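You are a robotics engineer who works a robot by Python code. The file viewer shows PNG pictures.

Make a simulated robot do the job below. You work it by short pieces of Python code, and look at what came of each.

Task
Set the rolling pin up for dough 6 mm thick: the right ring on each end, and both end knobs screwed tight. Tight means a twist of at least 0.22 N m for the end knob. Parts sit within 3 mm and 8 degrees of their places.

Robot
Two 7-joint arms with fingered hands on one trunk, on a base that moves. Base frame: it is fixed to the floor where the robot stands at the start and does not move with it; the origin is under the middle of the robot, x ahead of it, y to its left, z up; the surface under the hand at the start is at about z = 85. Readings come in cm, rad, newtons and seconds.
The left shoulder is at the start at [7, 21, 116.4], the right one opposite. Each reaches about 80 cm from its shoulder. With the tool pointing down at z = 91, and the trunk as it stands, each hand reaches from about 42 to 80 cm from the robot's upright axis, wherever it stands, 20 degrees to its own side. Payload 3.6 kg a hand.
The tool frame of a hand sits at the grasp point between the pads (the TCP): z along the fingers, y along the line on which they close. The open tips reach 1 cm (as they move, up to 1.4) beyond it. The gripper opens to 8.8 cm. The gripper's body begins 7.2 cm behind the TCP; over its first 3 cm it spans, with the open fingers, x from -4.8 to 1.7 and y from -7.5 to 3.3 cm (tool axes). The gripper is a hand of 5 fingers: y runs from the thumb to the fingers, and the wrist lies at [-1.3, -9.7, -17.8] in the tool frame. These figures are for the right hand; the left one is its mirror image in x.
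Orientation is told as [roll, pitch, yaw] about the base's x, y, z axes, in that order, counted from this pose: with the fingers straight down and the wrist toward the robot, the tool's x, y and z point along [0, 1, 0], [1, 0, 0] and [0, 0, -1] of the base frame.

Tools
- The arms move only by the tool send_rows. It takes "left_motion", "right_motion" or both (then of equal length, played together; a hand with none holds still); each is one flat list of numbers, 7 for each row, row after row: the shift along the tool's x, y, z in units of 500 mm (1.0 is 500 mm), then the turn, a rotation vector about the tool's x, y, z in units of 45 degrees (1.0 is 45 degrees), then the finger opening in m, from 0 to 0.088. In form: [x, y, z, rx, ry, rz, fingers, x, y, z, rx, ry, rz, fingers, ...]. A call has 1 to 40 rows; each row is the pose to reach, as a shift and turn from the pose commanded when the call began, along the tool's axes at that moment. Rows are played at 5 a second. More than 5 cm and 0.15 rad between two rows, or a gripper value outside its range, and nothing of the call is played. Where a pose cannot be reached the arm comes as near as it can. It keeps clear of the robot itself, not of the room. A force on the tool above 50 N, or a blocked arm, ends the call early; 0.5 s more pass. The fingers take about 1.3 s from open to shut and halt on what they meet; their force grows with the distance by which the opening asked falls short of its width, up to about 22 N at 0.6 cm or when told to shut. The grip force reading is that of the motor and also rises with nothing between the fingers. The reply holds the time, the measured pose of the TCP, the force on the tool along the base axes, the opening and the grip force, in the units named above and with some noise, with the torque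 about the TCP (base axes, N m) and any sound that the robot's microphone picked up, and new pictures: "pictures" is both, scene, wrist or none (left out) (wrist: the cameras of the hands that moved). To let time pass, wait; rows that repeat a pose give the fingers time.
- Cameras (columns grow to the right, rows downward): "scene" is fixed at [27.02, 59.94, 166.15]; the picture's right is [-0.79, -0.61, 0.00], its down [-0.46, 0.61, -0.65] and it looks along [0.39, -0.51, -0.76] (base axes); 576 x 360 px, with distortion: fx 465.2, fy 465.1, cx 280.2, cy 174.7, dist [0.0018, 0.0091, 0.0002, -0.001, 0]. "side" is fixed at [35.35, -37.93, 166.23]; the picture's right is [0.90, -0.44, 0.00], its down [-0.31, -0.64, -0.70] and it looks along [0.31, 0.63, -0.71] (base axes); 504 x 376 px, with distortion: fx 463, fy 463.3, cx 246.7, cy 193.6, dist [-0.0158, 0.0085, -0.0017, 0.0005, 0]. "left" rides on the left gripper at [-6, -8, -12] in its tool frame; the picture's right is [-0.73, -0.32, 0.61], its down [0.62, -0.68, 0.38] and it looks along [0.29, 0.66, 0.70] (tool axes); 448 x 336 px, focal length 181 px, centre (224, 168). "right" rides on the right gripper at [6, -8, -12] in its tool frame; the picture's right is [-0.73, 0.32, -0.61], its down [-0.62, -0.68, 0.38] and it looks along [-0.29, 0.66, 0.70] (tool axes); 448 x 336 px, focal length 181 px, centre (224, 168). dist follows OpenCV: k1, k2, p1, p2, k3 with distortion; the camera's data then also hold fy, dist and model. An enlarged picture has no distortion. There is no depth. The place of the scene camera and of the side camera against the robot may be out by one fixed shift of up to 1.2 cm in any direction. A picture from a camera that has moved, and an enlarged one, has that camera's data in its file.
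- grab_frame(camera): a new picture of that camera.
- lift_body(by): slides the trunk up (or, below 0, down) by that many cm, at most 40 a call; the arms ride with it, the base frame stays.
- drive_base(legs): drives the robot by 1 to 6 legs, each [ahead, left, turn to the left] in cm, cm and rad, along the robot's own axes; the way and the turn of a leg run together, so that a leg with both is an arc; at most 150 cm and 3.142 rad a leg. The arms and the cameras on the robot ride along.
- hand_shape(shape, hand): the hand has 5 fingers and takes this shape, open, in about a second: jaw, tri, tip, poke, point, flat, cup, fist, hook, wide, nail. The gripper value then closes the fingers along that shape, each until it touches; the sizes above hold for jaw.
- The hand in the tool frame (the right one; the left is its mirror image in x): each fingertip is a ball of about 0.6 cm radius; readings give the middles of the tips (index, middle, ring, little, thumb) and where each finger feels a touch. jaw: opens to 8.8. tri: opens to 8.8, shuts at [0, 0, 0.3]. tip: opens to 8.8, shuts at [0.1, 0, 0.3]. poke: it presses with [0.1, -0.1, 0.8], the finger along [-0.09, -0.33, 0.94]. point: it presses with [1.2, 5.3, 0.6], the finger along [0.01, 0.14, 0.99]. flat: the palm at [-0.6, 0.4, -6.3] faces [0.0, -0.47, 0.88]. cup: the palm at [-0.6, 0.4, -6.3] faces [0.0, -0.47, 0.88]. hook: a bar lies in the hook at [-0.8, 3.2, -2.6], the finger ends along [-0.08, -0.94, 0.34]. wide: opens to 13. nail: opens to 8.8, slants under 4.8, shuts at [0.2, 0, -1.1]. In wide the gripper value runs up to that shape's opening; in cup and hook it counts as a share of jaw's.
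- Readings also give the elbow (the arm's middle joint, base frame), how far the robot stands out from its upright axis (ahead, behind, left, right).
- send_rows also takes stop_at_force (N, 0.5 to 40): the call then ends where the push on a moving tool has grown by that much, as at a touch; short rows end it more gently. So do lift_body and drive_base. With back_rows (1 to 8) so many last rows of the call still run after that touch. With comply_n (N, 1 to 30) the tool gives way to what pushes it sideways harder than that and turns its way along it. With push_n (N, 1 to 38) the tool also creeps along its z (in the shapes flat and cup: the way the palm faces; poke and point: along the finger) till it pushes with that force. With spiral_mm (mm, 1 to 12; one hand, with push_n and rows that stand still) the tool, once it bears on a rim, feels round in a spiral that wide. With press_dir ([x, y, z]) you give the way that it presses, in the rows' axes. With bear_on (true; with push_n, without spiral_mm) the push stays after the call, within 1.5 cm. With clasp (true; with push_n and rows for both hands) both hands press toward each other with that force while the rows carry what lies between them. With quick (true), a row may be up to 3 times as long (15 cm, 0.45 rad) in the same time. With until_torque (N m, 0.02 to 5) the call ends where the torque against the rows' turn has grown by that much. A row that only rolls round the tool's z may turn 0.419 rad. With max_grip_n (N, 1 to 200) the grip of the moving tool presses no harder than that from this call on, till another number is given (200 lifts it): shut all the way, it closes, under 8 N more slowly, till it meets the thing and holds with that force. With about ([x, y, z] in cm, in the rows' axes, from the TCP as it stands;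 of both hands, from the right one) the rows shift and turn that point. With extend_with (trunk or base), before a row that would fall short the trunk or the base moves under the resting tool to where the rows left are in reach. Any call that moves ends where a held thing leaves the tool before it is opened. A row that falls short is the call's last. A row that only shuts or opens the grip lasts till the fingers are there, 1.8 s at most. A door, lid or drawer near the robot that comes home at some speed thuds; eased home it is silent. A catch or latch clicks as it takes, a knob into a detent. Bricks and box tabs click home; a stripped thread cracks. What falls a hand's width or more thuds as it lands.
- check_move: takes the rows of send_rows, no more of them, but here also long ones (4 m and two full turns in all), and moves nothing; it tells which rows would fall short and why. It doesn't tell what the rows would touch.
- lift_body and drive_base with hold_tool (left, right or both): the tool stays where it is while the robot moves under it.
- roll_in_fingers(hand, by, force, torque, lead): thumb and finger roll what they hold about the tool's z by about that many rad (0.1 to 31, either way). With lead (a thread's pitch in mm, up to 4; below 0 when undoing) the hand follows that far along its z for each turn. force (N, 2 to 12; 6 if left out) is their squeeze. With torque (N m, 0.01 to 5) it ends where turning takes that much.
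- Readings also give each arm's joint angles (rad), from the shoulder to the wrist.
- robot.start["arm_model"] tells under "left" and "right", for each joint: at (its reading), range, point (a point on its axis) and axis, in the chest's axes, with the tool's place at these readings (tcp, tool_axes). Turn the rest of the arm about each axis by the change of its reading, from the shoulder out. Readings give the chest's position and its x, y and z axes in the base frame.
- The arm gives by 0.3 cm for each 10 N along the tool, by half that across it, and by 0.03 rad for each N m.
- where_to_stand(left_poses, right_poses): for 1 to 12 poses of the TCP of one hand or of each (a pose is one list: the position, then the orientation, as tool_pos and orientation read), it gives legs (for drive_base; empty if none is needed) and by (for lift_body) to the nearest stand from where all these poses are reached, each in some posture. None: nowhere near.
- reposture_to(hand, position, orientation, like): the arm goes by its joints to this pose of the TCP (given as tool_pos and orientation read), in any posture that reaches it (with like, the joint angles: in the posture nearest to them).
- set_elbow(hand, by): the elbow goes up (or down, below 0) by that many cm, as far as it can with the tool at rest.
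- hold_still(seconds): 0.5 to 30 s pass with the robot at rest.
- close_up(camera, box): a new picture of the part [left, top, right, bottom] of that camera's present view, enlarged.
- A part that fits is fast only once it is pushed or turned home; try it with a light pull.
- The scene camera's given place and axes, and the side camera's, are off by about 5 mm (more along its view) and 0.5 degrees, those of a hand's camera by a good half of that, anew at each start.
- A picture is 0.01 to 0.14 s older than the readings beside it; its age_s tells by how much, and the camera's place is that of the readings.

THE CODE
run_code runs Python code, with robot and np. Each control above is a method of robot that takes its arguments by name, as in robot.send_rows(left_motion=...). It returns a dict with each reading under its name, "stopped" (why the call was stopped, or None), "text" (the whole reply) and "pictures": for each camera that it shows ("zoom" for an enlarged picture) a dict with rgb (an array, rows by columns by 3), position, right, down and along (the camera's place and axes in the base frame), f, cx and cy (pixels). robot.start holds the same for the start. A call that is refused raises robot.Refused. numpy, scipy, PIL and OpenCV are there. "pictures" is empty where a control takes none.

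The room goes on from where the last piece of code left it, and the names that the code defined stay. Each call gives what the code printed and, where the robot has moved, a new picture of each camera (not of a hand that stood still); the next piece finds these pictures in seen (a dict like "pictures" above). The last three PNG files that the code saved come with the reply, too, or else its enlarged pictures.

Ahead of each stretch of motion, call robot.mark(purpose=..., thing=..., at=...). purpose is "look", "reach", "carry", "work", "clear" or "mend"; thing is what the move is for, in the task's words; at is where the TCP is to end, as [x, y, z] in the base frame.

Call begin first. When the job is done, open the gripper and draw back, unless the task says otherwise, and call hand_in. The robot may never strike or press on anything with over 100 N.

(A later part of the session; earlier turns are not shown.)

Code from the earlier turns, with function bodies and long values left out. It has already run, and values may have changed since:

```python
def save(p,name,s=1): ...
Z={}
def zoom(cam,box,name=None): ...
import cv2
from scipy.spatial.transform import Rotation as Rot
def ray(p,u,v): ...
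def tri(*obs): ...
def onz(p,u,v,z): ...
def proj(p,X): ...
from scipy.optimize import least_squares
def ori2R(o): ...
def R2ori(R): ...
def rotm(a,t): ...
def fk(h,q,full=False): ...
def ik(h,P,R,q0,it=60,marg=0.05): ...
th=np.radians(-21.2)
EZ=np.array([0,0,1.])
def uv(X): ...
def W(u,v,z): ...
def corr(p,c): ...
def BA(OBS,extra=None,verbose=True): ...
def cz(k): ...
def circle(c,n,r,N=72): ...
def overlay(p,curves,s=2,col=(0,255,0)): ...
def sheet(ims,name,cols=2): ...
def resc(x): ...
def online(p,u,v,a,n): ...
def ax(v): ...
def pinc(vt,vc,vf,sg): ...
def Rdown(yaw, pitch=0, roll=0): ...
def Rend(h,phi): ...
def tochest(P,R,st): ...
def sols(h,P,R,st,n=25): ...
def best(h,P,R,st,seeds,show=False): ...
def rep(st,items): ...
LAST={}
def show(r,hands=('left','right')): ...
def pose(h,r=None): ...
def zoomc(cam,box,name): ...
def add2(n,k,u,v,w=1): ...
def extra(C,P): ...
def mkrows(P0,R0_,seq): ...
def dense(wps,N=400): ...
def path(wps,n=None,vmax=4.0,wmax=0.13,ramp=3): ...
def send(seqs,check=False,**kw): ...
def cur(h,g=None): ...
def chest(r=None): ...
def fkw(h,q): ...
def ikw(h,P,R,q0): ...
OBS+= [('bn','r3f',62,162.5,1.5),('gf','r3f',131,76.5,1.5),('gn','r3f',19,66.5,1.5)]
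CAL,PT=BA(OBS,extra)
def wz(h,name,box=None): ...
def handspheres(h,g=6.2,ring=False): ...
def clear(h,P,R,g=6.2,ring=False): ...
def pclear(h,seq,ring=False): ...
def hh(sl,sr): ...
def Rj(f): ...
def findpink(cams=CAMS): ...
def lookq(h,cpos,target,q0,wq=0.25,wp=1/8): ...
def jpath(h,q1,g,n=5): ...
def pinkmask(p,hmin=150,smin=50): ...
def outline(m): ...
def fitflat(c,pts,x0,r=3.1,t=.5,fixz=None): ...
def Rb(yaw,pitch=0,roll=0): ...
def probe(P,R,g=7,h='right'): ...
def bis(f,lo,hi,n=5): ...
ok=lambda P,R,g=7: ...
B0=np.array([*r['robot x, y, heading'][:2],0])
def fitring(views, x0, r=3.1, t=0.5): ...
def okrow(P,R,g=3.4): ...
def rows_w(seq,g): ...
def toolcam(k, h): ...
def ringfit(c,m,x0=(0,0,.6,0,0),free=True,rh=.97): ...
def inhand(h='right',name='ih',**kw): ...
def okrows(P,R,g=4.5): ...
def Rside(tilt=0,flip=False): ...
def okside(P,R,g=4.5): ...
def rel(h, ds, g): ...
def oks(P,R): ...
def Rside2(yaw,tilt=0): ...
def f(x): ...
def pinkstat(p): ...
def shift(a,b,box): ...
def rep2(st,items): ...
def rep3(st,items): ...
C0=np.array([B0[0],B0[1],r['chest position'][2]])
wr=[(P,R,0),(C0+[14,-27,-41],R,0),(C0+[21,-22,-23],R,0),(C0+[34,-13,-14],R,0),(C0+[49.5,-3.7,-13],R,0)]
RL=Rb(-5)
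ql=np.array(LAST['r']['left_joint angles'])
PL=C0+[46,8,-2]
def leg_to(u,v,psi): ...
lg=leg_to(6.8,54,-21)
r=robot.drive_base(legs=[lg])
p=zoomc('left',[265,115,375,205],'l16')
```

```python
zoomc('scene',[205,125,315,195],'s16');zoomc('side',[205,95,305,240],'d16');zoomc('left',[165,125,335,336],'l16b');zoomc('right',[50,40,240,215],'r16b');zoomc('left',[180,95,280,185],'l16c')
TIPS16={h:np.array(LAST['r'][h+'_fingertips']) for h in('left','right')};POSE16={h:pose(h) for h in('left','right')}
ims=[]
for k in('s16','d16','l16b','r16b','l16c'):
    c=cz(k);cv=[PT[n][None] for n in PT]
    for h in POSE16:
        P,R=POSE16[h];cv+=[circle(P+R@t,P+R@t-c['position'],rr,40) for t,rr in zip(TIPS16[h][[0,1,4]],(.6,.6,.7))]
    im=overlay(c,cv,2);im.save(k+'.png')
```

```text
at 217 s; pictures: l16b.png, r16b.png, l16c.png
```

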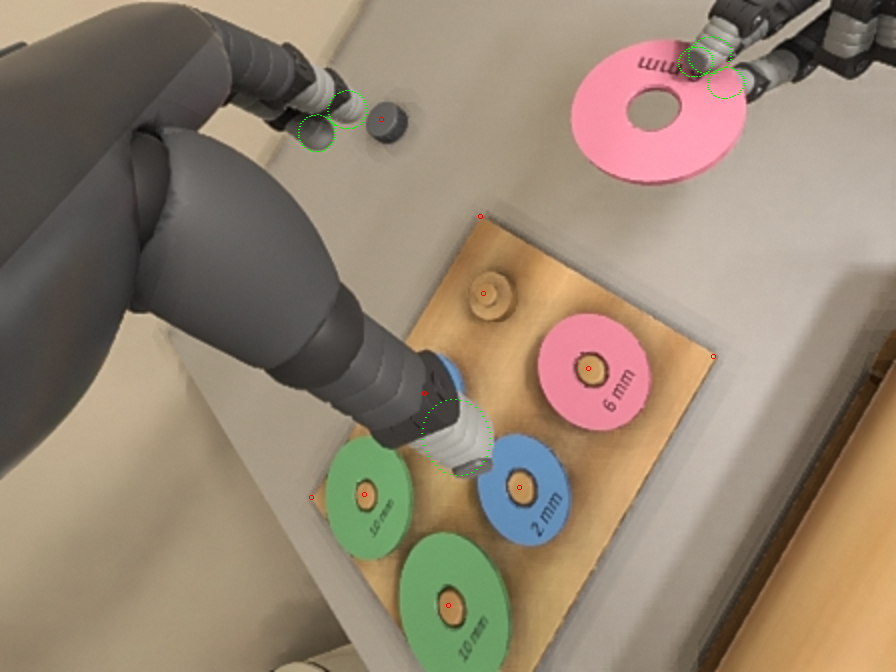

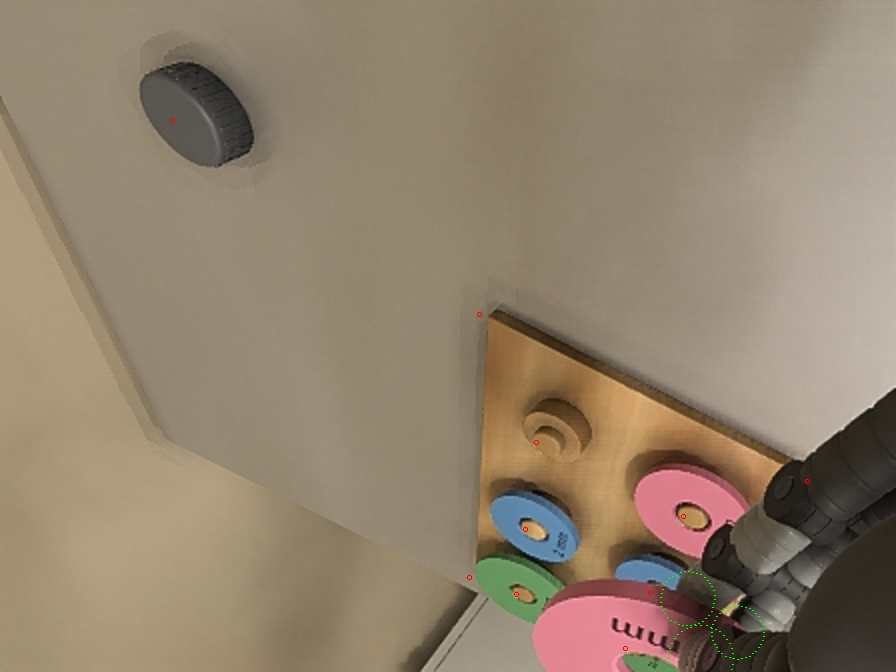

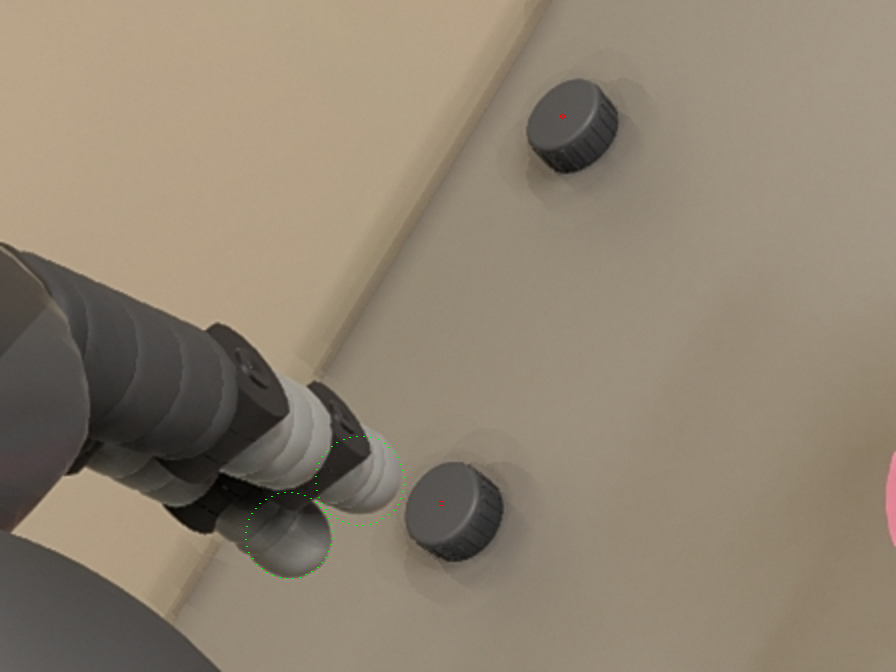

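```python
for n,u,v in[('c2',482,217),('c1',716,358),('rf',488,296),('rn',591,370),('bn',521,488),('gf',366,495),('gn',451,607),('c3',313,497)]: add2(n,'l16b',u,v)
add2('k2','l16c',565,114);add2('k1','l16c',444,501)
for n,u,v in[('k1',181,117),('c2',489,317),('rf',547,441),('rn',693,515),('bf',534,529),('gf',523,593)]: add2(n,'r16b',u,v)
# fingertips as known points of the tool frame
P11=np.array([1.87,-28.29,25.03])+B0
def rawtool(k,P,R):
    c=Z[k];q=dict(c);q['position']=R.T@(np.array(c['position'])-P)
    for a in('right','down','along'): q[a]=R.T@np.array(c[a])
    return q
mount={h:rawtool(k,*POSE16[h]) for h,k in(('left','l16c'),('right','r16b'))}
def intool(k,h): return dict(Z[k],**{a:mount[h][a] for a in('position','right','down','along')})
FT=[('right','r11',[0.72,1.86,0.35],(488,187)),('right','r11',[-0.7,1.88,0.35],(548,241)),('left','l16c',TIPS16['left'][1],(289,535)),('left','l16c',TIPS16['left'][0],(358,473))]
def extra(C,P):
    r=[(P['sL'][2]-P['sR'][2])/0.05]
    for h,k,t,(u,v) in FT: r+=list((proj(corr(intool(k,h),C[h]),np.array(t))[0]-[u/2-.25,v/2-.25])/(Z[k]['f']*0.07/19))
    return r
CAL,PT=BA(OBS,extra)
def ringworld(views,x0):
    def f(x):
        n=np.array([x[3],x[4],1]);n/=np.linalg.norm(n);o=[]
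        for c,pts in views:
            O=c['position'];D=np.array([ray(c,*p)[1] for p in pts]);d=[]
            for k in(-.25,0,.25):
                C=x[:3]+n*k;X=O+D*(((C-O)@n)/(D@n))[:,None];d.append(np.linalg.norm(X-C,axis=1))
            o+=list(np.min(d,0)-3.1)
        return np.array(o)
    x=np.r_[x0,0,0]
    for fs in(.3,.1,.04): s=least_squares(f,x,loss='cauchy',f_scale=fs);x=s.x
    n=np.array([x[3],x[4],1]);n/=np.linalg.norm(n);print('ring',uv(x[:3]),'normal',uv(n),'inl',np.mean(abs(s.fun)<.06).round(2));return x[:3],n
def nearblob(k,X):
    m=pinkmask(Z[k],150,60);n,l,st,ce=cv2.connectedComponentsWithStats(m);q=proj(cz(k),X)[0]
    i=min([i for i in range(1,n) if st[i,4]>200],key=lambda i:np.linalg.norm(ce[i]-q));return outline((l==i).astype('uint8'))
P,R=POSE16['right'];X0=P+R@[0,-.4,2.9]
V=[(cz(k),nearblob(k,X0)[::5]) for k in('l16','s16','r16')]
for v in(V[:1],V[:2],[V[0],V[2]],V): RC,RN=ringworld(v,X0)
sheet([overlay(cz(k),[circle(RC+RN*.25,RN,3.1,120),circle(RC+RN*.25,RN,1.03)]) for k in('l16','s16','d16','r16')],'o6.png')
print(R.T@(RC-P),R.T@RN)
```

```text
scene [-0.293  0.717  0.273] [-0.532  0.181  0.362]
side [-0.298  0.231  0.417] [ 0.065 -0.013  0.07 ]
left [0.005 0.052 0.155] [-0.372 -0.156 -0.226]
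right [-0.055 -0.091  0.136] [0.251 0.284 0.078]
shift [-0.089  0.335 -0.486] cost 19.029046860363835
bf [62.196 55.325 87.085]
bn [54.149 55.386 87.082]
c1 [49.596 43.182 85.294]
c2 [66.654 43.112 85.29 ]
c3 [66.771 67.678 85.292]
gf [62.234 63.166 87.087]
gn [54.209 63.248 87.086]
k1 [80.298 40.046 86.194]
k2 [86.06  23.049 86.185]
rf [62.244 47.485 87.068]
rn [54.129 47.514 87.084]
sL [41.09  64.912 89.09 ]
sR [40.874 31.514 89.095]
[]
ring [ 52.684  36.06  100.672] normal [-0.078 -0.087  0.993] inl 0.83
ring [ 52.767  36.047 100.511] normal [-0.064 -0.058  0.996] inl 0.73
ring [ 52.642  36.112 100.773] normal [-0.044 -0.039  0.998] inl 0.55
ring [ 52.616  36.149 100.753] normal [-0.051 -0.041  0.998] inl 0.55
[-0.03  -0.268  3.119] [-0.029 -0.998 -0.058]
at 217 s; pictures: none, as the robot has not moved
```

View /workdir/runs/start0/o6.png

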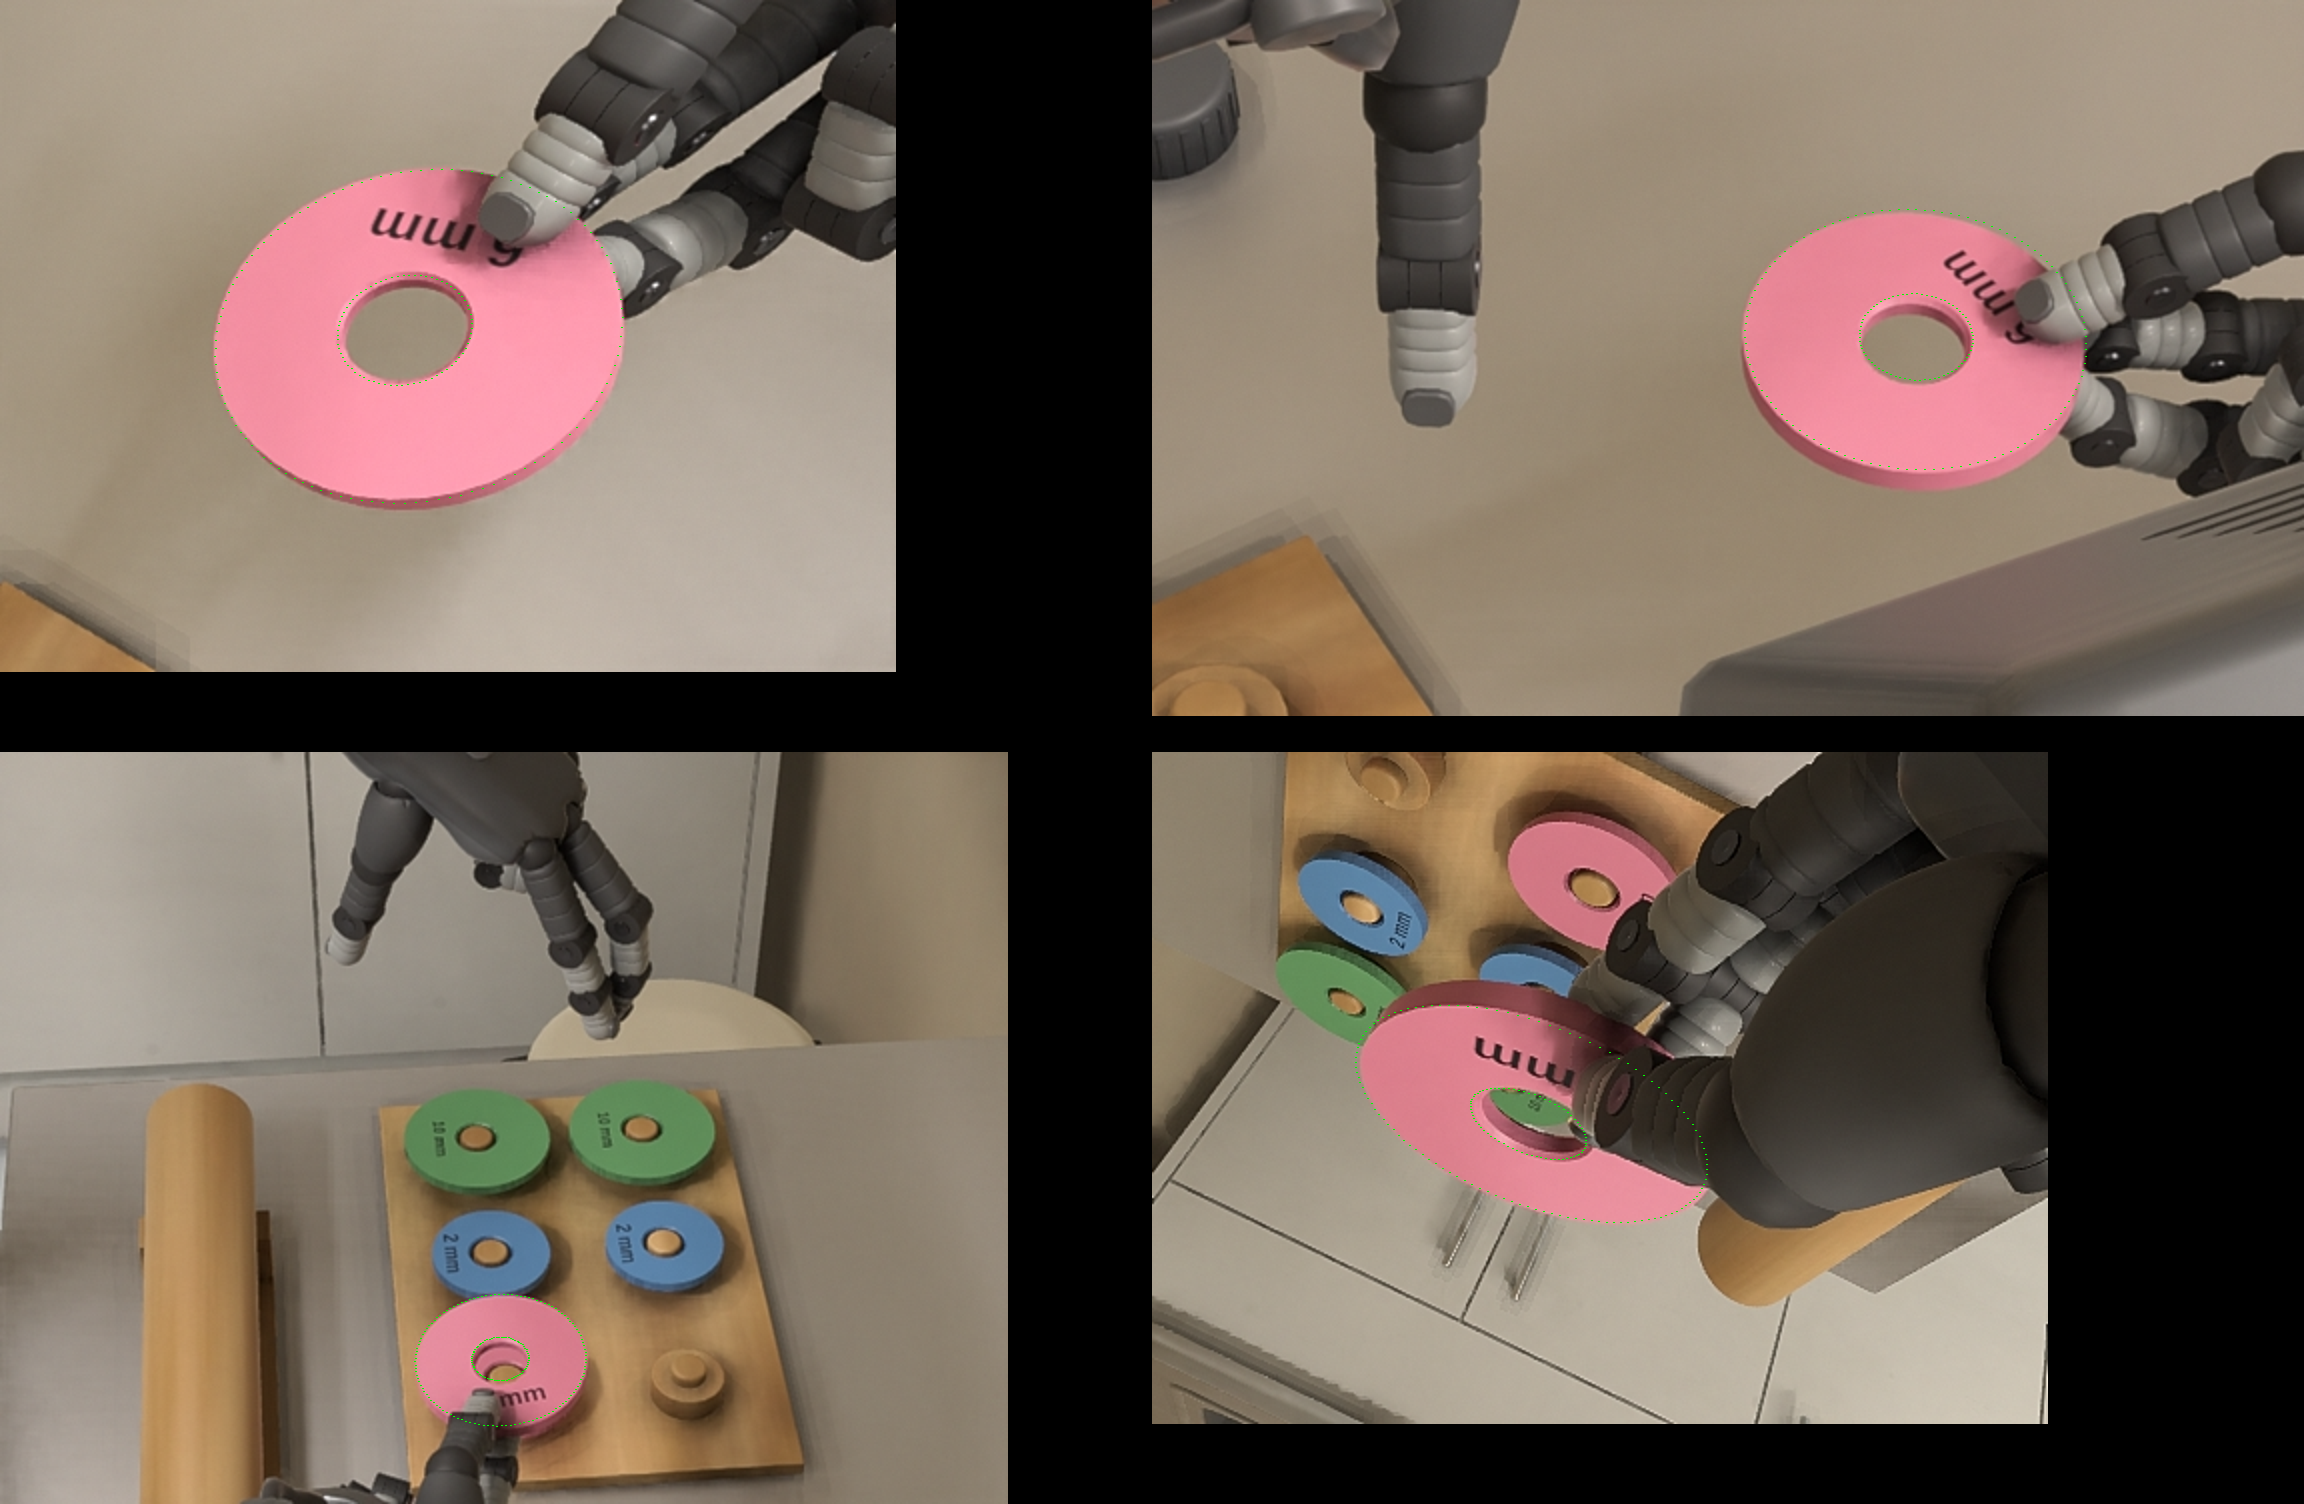

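```python
P,R=pose('right');RCt=R.T@(RC-P);RNt=R.T@RN
Pr=P+W(2,-.5,-6)
def grasp_from(C,n,ydir):
    z=-n;y=ydir-z*(ydir@z);y/=np.linalg.norm(y);return np.stack([np.cross(y,z),y,z],1)
C1=Pr+R@RCt;RLg=grasp_from(C1,RN,R[:,0])
sl=path([cur('left'),(C1+RN*7+W(-.5,2,0),RLg,7.8),(C1+RN*2.2,RLg,7.4)],vmax=3)
sr=path([cur('right',0),(Pr,R,0)],n=len(sl));hh(sl,sr)
t=send({'left':sl,'right':sr},check=True)['text'];print(t)
if t.startswith('every'):
    r=send({'left':sl,'right':sr})
    zoomc('left',[183,150,303,265],'l17');zoomc('scene',[230,135,320,195],'s17');zoomc('right',[150,150,270,270],'r17')
    P,R=pose('right');X0=P+R@RCt
    V=[(cz(k),nearblob(k,X0)[::5]) for k in('l17','s17','r17')]
    RC,RN=ringworld(V,X0);Pl,Rl=pose('left');print('in right',R.T@(RC-P),'in left',Rl.T@(RC-Pl),Rl.T@RN,r['left_fingertips'])
    c=toolcam('l17','left');x,cv=ringfit(c,pinkmask(c,150,60),x0=(0,0,2.2,0,0));overlay(c,cv).save('a.png')
```

```text
hand-hand [12.6 11.5 10.   8.3  6.7  5.4  4.3  3.7  3.5]
right hand would fall short: row 9 (row 9: joint 1, 2 at its end (1 is at the shoulder); short by 0.4 cm and 0.0 rad; another posture of the arm reaches the last pose; with extend_with the robot looks for a place from which the rows are in reach)
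left fingertips at the last pose, as now bent (base frame): [[67.0, 9.5, 96.9], [68.0, 10.5, 96.9], [64.5, 15.2, 101.6], [65.0, 16.0, 102.3], [60.1, 16.6, 96.7]]
right fingertips at the last pose, as now bent (base frame): [[62.8, 11.0, 94.2], [61.6, 12.0, 94.1], [56.7, 8.5, 95.0], [55.6, 8.8, 95.1], [62.0, 11.3, 95.4]]
at 217 s; pictures: scene, side
```

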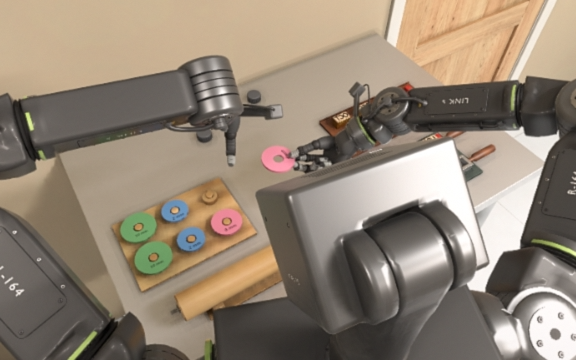

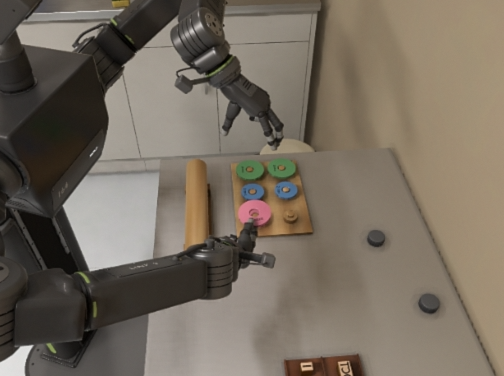

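```python
P,R=pose('right');Pr=P+W(0,-2.5,-5.5)
C1=Pr+R@RCt;RLg=grasp_from(C1,RN,R[:,0])
sl=path([cur('left'),(C1+RN*7+W(-.5,2,0),RLg,7.8),(C1+RN*2.2,RLg,7.4)],vmax=3)
sr=path([cur('right',0),(Pr,R,0)],n=len(sl));hh(sl,sr)
t=send({'left':sl,'right':sr},check=True)['text'];print(t)
if t.startswith('every'):
    r=send({'left':sl,'right':sr})
    zoomc('left',[183,150,303,265],'l17');zoomc('scene',[230,125,340,195],'s17');zoomc('right',[150,150,270,270],'r17')
```

```text
hand-hand [12.6 11.6 10.   8.2  6.6  5.2  4.1  3.7  3.5]
every row is in reach
left fingertips at the last pose, as now bent (base frame): [[64.4, 8.4, 97.4], [65.4, 9.3, 97.4], [61.9, 14.0, 102.1], [62.4, 14.8, 102.8], [57.5, 15.5, 97.2]]
right fingertips at the last pose, as now bent (base frame): [[60.2, 9.8, 94.7], [59.1, 10.8, 94.6], [54.1, 7.4, 95.5], [53.0, 7.7, 95.6], [59.4, 10.2, 95.9]]
t 220.1 stopped None base [25.71, 47.86, -0.738] chest z 113.61
left uvz [52.69 33.37 97.3 ] F [ 0.8 -0.3  0.2] Tq [-0.02 -0.02 -0.02] open 7.53 grip 0.0 q [2.131, 0.143, -2.105, 1.876, -1.868, 1.14, -1.33] elbow [ 47.  63. 129.]
right uvz [51.67 30.8  95.04] F [-0.1  0.3 -0.2] Tq [-0.04  0.02 -0.01] open 0.03 grip 6.8 q [-1.162, 2.445, 0.703, 1.761, -0.019, 0.581, -1.758] elbow [ 21.   6. 121.]
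   right_touch [[0.75, -0.03, 0.3], [-0.65, 0.0, 0.26], None, None, [0.15, -0.42, 0.25]]
   left joints allow a turn about the tool's z of [1.047, -1.047]
   right joints allow a turn about the tool's z of [0.175, -0.349]
at 220 s; pictures: scene, right, left, side, 267_zoom.png, 268_zoom.png, 269_zoom.png
```

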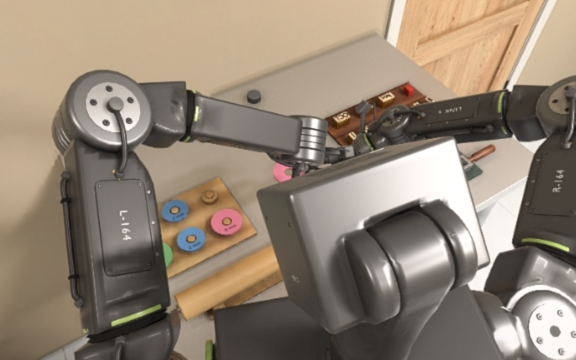

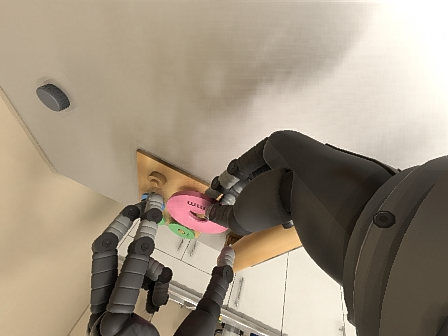

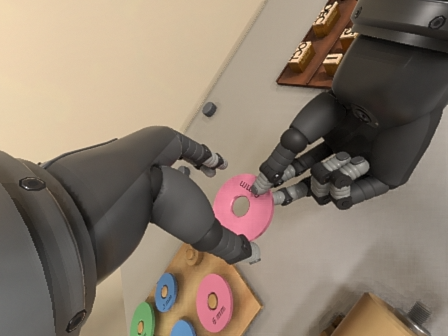

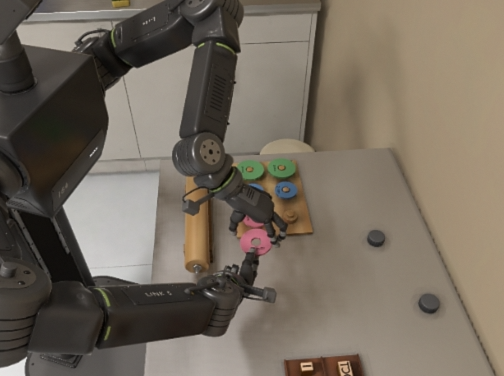

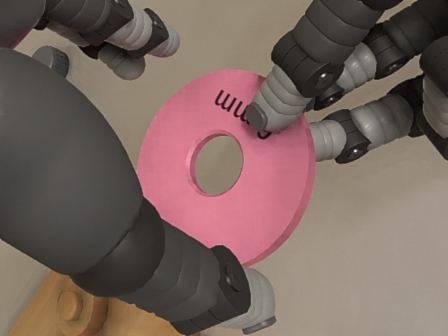

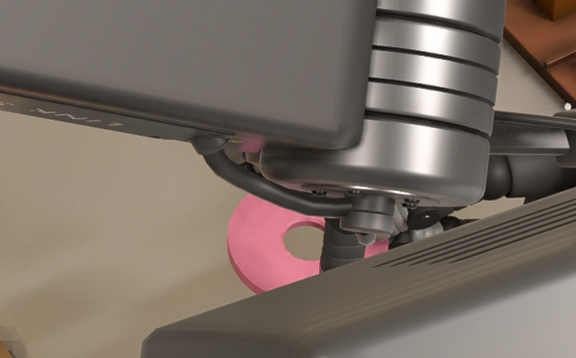

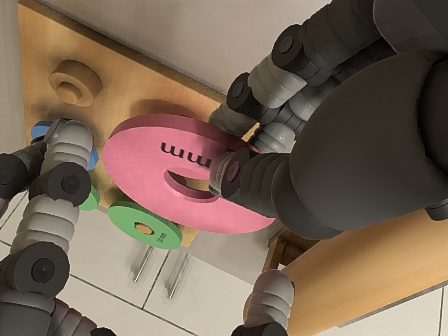

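```python
zoomc('side',[225,210,295,262],'d17')
P,R=pose('right');X0=P+R@RCt;Pl,Rl=pose('left');tl=np.array(LAST['r']['left_fingertips']);print(tl)
V=[(cz(k),nearblob(k,X0)[::4]) for k in('l17','r17','d17')]
for v in(V[:1],V[:2],V):
    RC,RN=ringworld(v,X0);print('   in right',R.T@(RC-P),'in left',Rl.T@(RC-Pl),Rl.T@RN)
ims=[]
for k in('l17','r17','d17'):
    c=cz(k);ims.append(overlay(c,[circle(RC+RN*.25,RN,3.1,120),circle(RC+RN*.25,RN,1.03)]+[circle(Pl+Rl@t,Pl+Rl@t-c['position'],rr,40) for t,rr in zip(tl[[0,1,4]],(.6,.6,.7))]))
sheet(ims,'o7.png')
```

```text
[[-0.71  4.17  0.48]
 [ 0.67  4.34  0.26]
 [ 2.05 -0.59 -4.67]
 [ 3.13 -0.67 -5.22]
 [ 0.01 -4.27  0.15]]
ring [54.089 33.726 93.285] normal [-0.487 -0.099  0.868] inl 0.34
   in right [1.221 1.751 3.598] in left [0.607 1.053 4.091] [-0.217 -0.392 -0.894]
ring [52.705 33.639 95.31 ] normal [-0.083 -0.035  0.996] inl 0.41
   in right [-0.037 -0.276  3.022] in left [ 0.148 -0.144  1.997] [-0.008 -0.032 -0.999]
ring [52.719 33.266 95.488] normal [-0.088 -0.018  0.996] inl 0.36
   in right [ 0.109 -0.454  2.677] in left [-0.186  0.007  1.805] [ 0.006 -0.043 -0.999]
at 220 s; pictures: none, as the robot has not moved
```

View /workdir/runs/start0/o7.png

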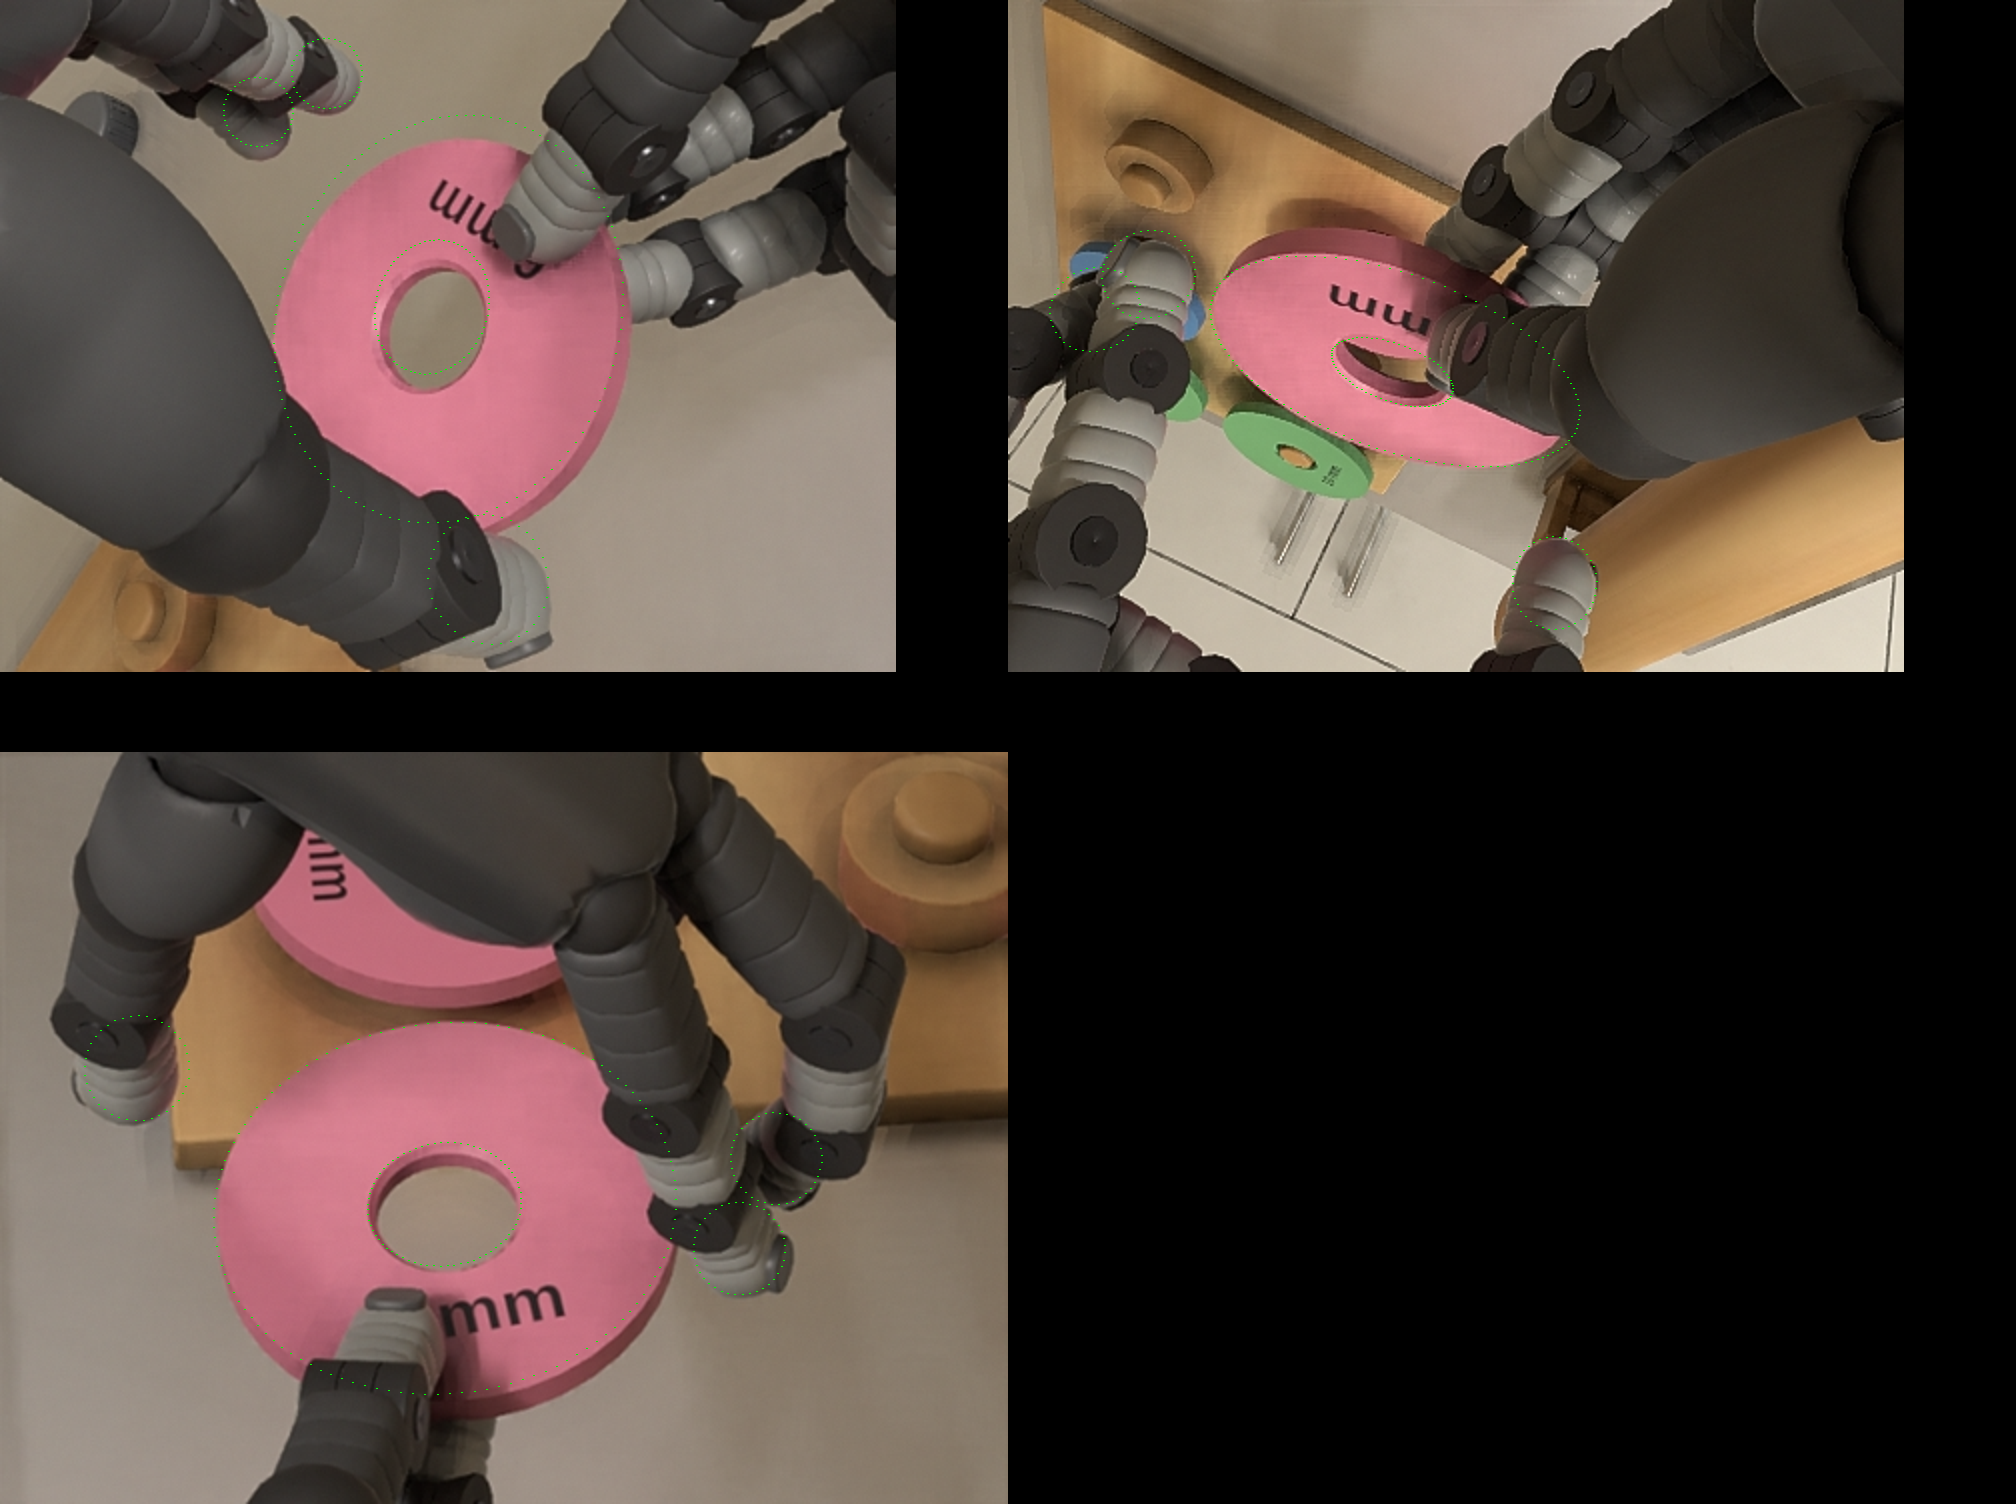

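```python
def facefit(obs,X0,n0,s2=2):
    a=np.cross(n0,[.3,.5,.1]);a/=np.linalg.norm(a);b=np.cross(n0,a)
    def nn(x): n=n0+a*x[3]+b*x[4];return n/np.linalg.norm(n)
    def f(x):
        n=nn(x);o=[]
        for c,rr,pts in obs:
            for u,v in pts:
                O,d=ray(c,u/s2-(.5-.5/s2),v/s2-(.5-.5/s2));o.append(np.linalg.norm(O+d*((x[:3]-O)@n)/(d@n)-x[:3])-rr)
        return np.array(o)
    s=least_squares(f,np.r_[X0,0,0],loss='soft_l1',f_scale=.05);print('rms',np.round(np.sqrt(np.mean(s.fun**2)),3));return s.x[:3],nn(s.x)
l,rr_,d=cz('l17'),cz('r17'),cz('d17')
obs=[(l,3.1,[(455,139),(360,180),(300,260),(278,330),(616,290),(600,390),(550,475),(495,517)]),(l,1.03,[(443,258),(378,335),(420,393),(487,310)]),
(rr_,3.1,[(206,305),(250,260),(320,254),(400,272),(250,385),(340,441),(470,466),(545,443)]),(rr_,1.03,[(325,353),(360,337),(400,405)]),
(d,3.1,[(450,270),(300,320),(218,460),(260,580),(500,645),(600,598),(570,302)]),(d,1.03,[(445,391),(368,455),(445,521),(521,455)])]
for o in(obs[:2],obs[:4],obs):
    Ct,RN=facefit(o,X0+[0,0,.25],EZ.copy());RC=Ct-.25*RN;print('in right',R.T@(RC-P),'in left',Rl.T@(RC-Pl),Rl.T@RN)
```

```text
rms 0.028
in right [ 0.1   -0.096  2.989] in left [ 0.105 -0.012  2.179] [-0.012  0.01  -1.   ]
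rms 0.078
in right [-0.005 -0.295  2.959] in left [ 0.087 -0.112  1.976] [-0.01  -0.022 -1.   ]
rms 0.109
in right [ 0.051 -0.349  2.795] in left [-0.075 -0.054  1.915] [-0.006 -0.029 -1.   ]
at 220 s; pictures: none, as the robot has not moved
```

```python
def trows(ds,g):
    o=[]
    for d in ds: o+=[float(x)/50 for x in d]+[0,0,0,g/100]
    return o
D=np.array([0.08,0,2.03])
r=robot.send_rows(left_motion=trows([D*f for f in(.25,.6,.9,1)],7.4));show(r,['left'])
r=robot.send_rows(left_motion=trows([[0,0,0]],5.0),max_grip_n=4);show(r);print(r['left_fingertips'])
zoomc('left',[183,150,283,265],'l18');zoomc('right',[150,150,270,270],'r18')
sheet([overlay(Z[k],[]) for k in('l18','r18')],'o8.png')
```

```text
t 221.3 stopped None base [25.71, 47.86, -0.738] chest z 113.61
left uvz [52.76 33.63 95.46] F [-0.4  0.   0.5] Tq [ 0.02  0.02 -0.01] open 7.53 grip 0.1 q [2.094, 0.134, -2.131, 1.881, -1.92, 1.129, -1.29] elbow [ 47.  63. 128.]
   right_touch [[0.83, 0.06, 0.31], [-0.69, 0.19, 0.35], None, None, [0.02, -0.38, 0.3]]
   left joints allow a turn about the tool's z of [1.047, -1.047]
t 222.8 stopped None base [25.71, 47.86, -0.738] chest z 113.61
left uvz [52.73 33.66 95.43] F [-1.4  1.8 -0.6] Tq [-0.01  0.03 -0.04] open 5.39 grip 3.5 q [2.094, 0.134, -2.131, 1.883, -1.92, 1.127, -1.29] elbow [ 47.  63. 128.]
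right uvz [51.72 30.8  95.08] F [ 1.2 -0.8  0.7] Tq [ 0.01 -0.04 -0.06] open 0.03 grip 7.4 q [-1.162, 2.445, 0.705, 1.759, -0.017, 0.581, -1.758] elbow [ 21.   6. 121.]
   left_mean force [-0.25, 0.65, -0.13]
   left_touch [None, [0.72, 3.21, -0.55], None, None, [0.06, -2.67, 0.08]]
   right_mean force [0.29, -0.67, 0.18]
   right_touch [[0.67, -0.05, 0.29], [-0.78, 0.24, 0.3], None, None, [0.09, -0.49, 0.35]]
   left joints allow a turn about the tool's z of [1.047, -1.047]
[[-0.66, 3.68, 0.33], [0.66, 3.07, 0.32], [2.11, -0.56, -5.11], [2.98, -0.63, -5.59], [0.1, -3.17, 0.29]]
at 223 s; pictures: scene, right, left, side, o8.png
```

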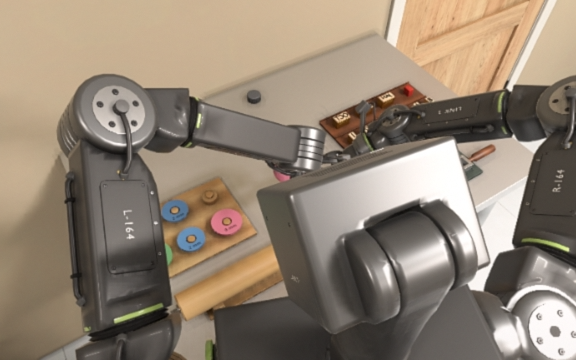

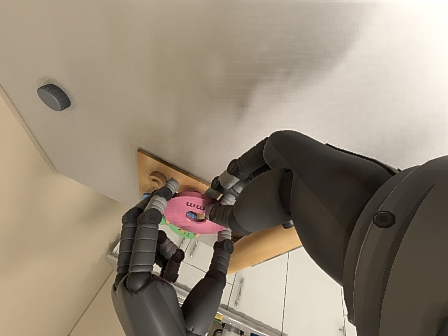

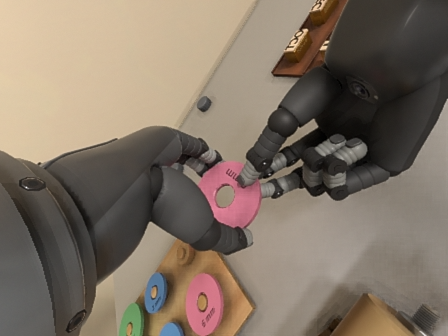

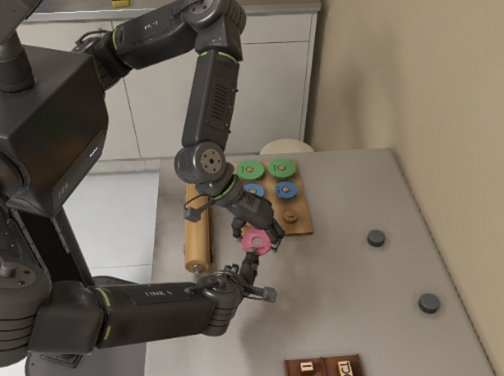

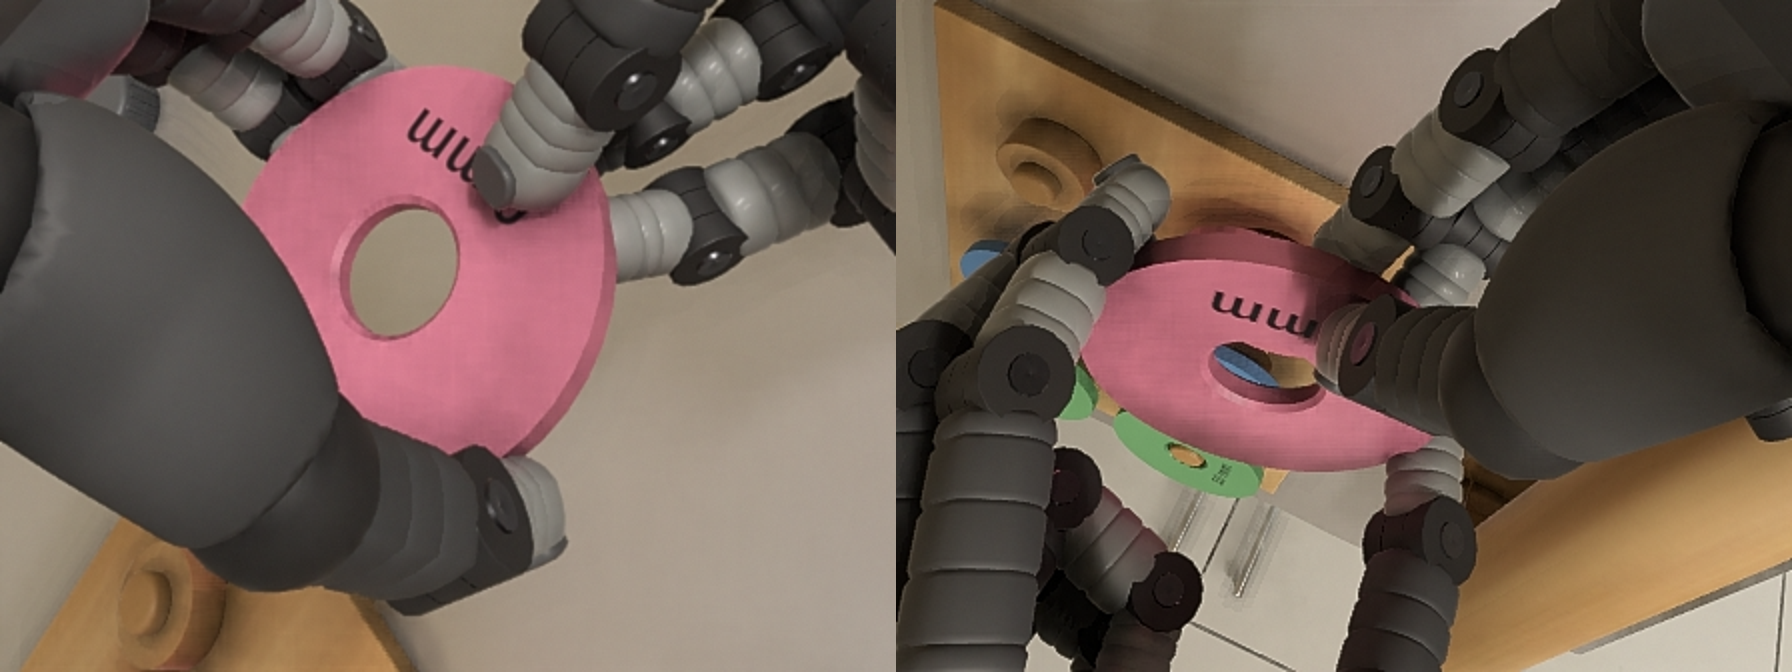

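```python
r=robot.hold_still(seconds=1);show(r);print(r['left_fingertips'])
zoomc('left',[183,150,283,265],'l19');zoomc('right',[150,150,270,270],'r19');zoomc('side',[225,210,295,262],'d19')
sheet([overlay(Z[k],[]) for k in('l19','r19','d19')],'o9.png')
```

```text
t 223.8 stopped None base [25.71, 47.86, -0.738] chest z 113.61
left uvz [52.72 33.66 95.43] F [-1.1  1.1  0.2] Tq [ 0.01  0.04 -0.02] open 5.39 grip 4.0 q [2.094, 0.136, -2.131, 1.883, -1.92, 1.127, -1.29] elbow [ 47.  63. 128.]
right uvz [51.72 30.8  95.08] F [ 1.4 -1.7  0.4] Tq [ 0.04 -0.04 -0.03] open 0.03 grip 7.3 q [-1.162, 2.445, 0.705, 1.759, -0.017, 0.581, -1.758] elbow [ 21.   6. 121.]
   left_mean force [-1.01, 1.62, 0.06]
   left_touch [None, [0.79, 3.25, -0.52], None, None, [0.09, -2.75, 0.12]]
   right_mean force [0.9, -1.64, 0.46]
   right_touch [[0.73, -0.03, 0.32], [-0.8, 0.22, 0.34], None, None, [0.13, -0.58, 0.33]]
[[-0.66, 3.68, 0.33], [0.66, 3.07, 0.32], [2.13, -0.53, -5.17], [3.03, -0.57, -5.71], [0.01, -3.11, 0.35]]
at 224 s; pictures: scene, side
```

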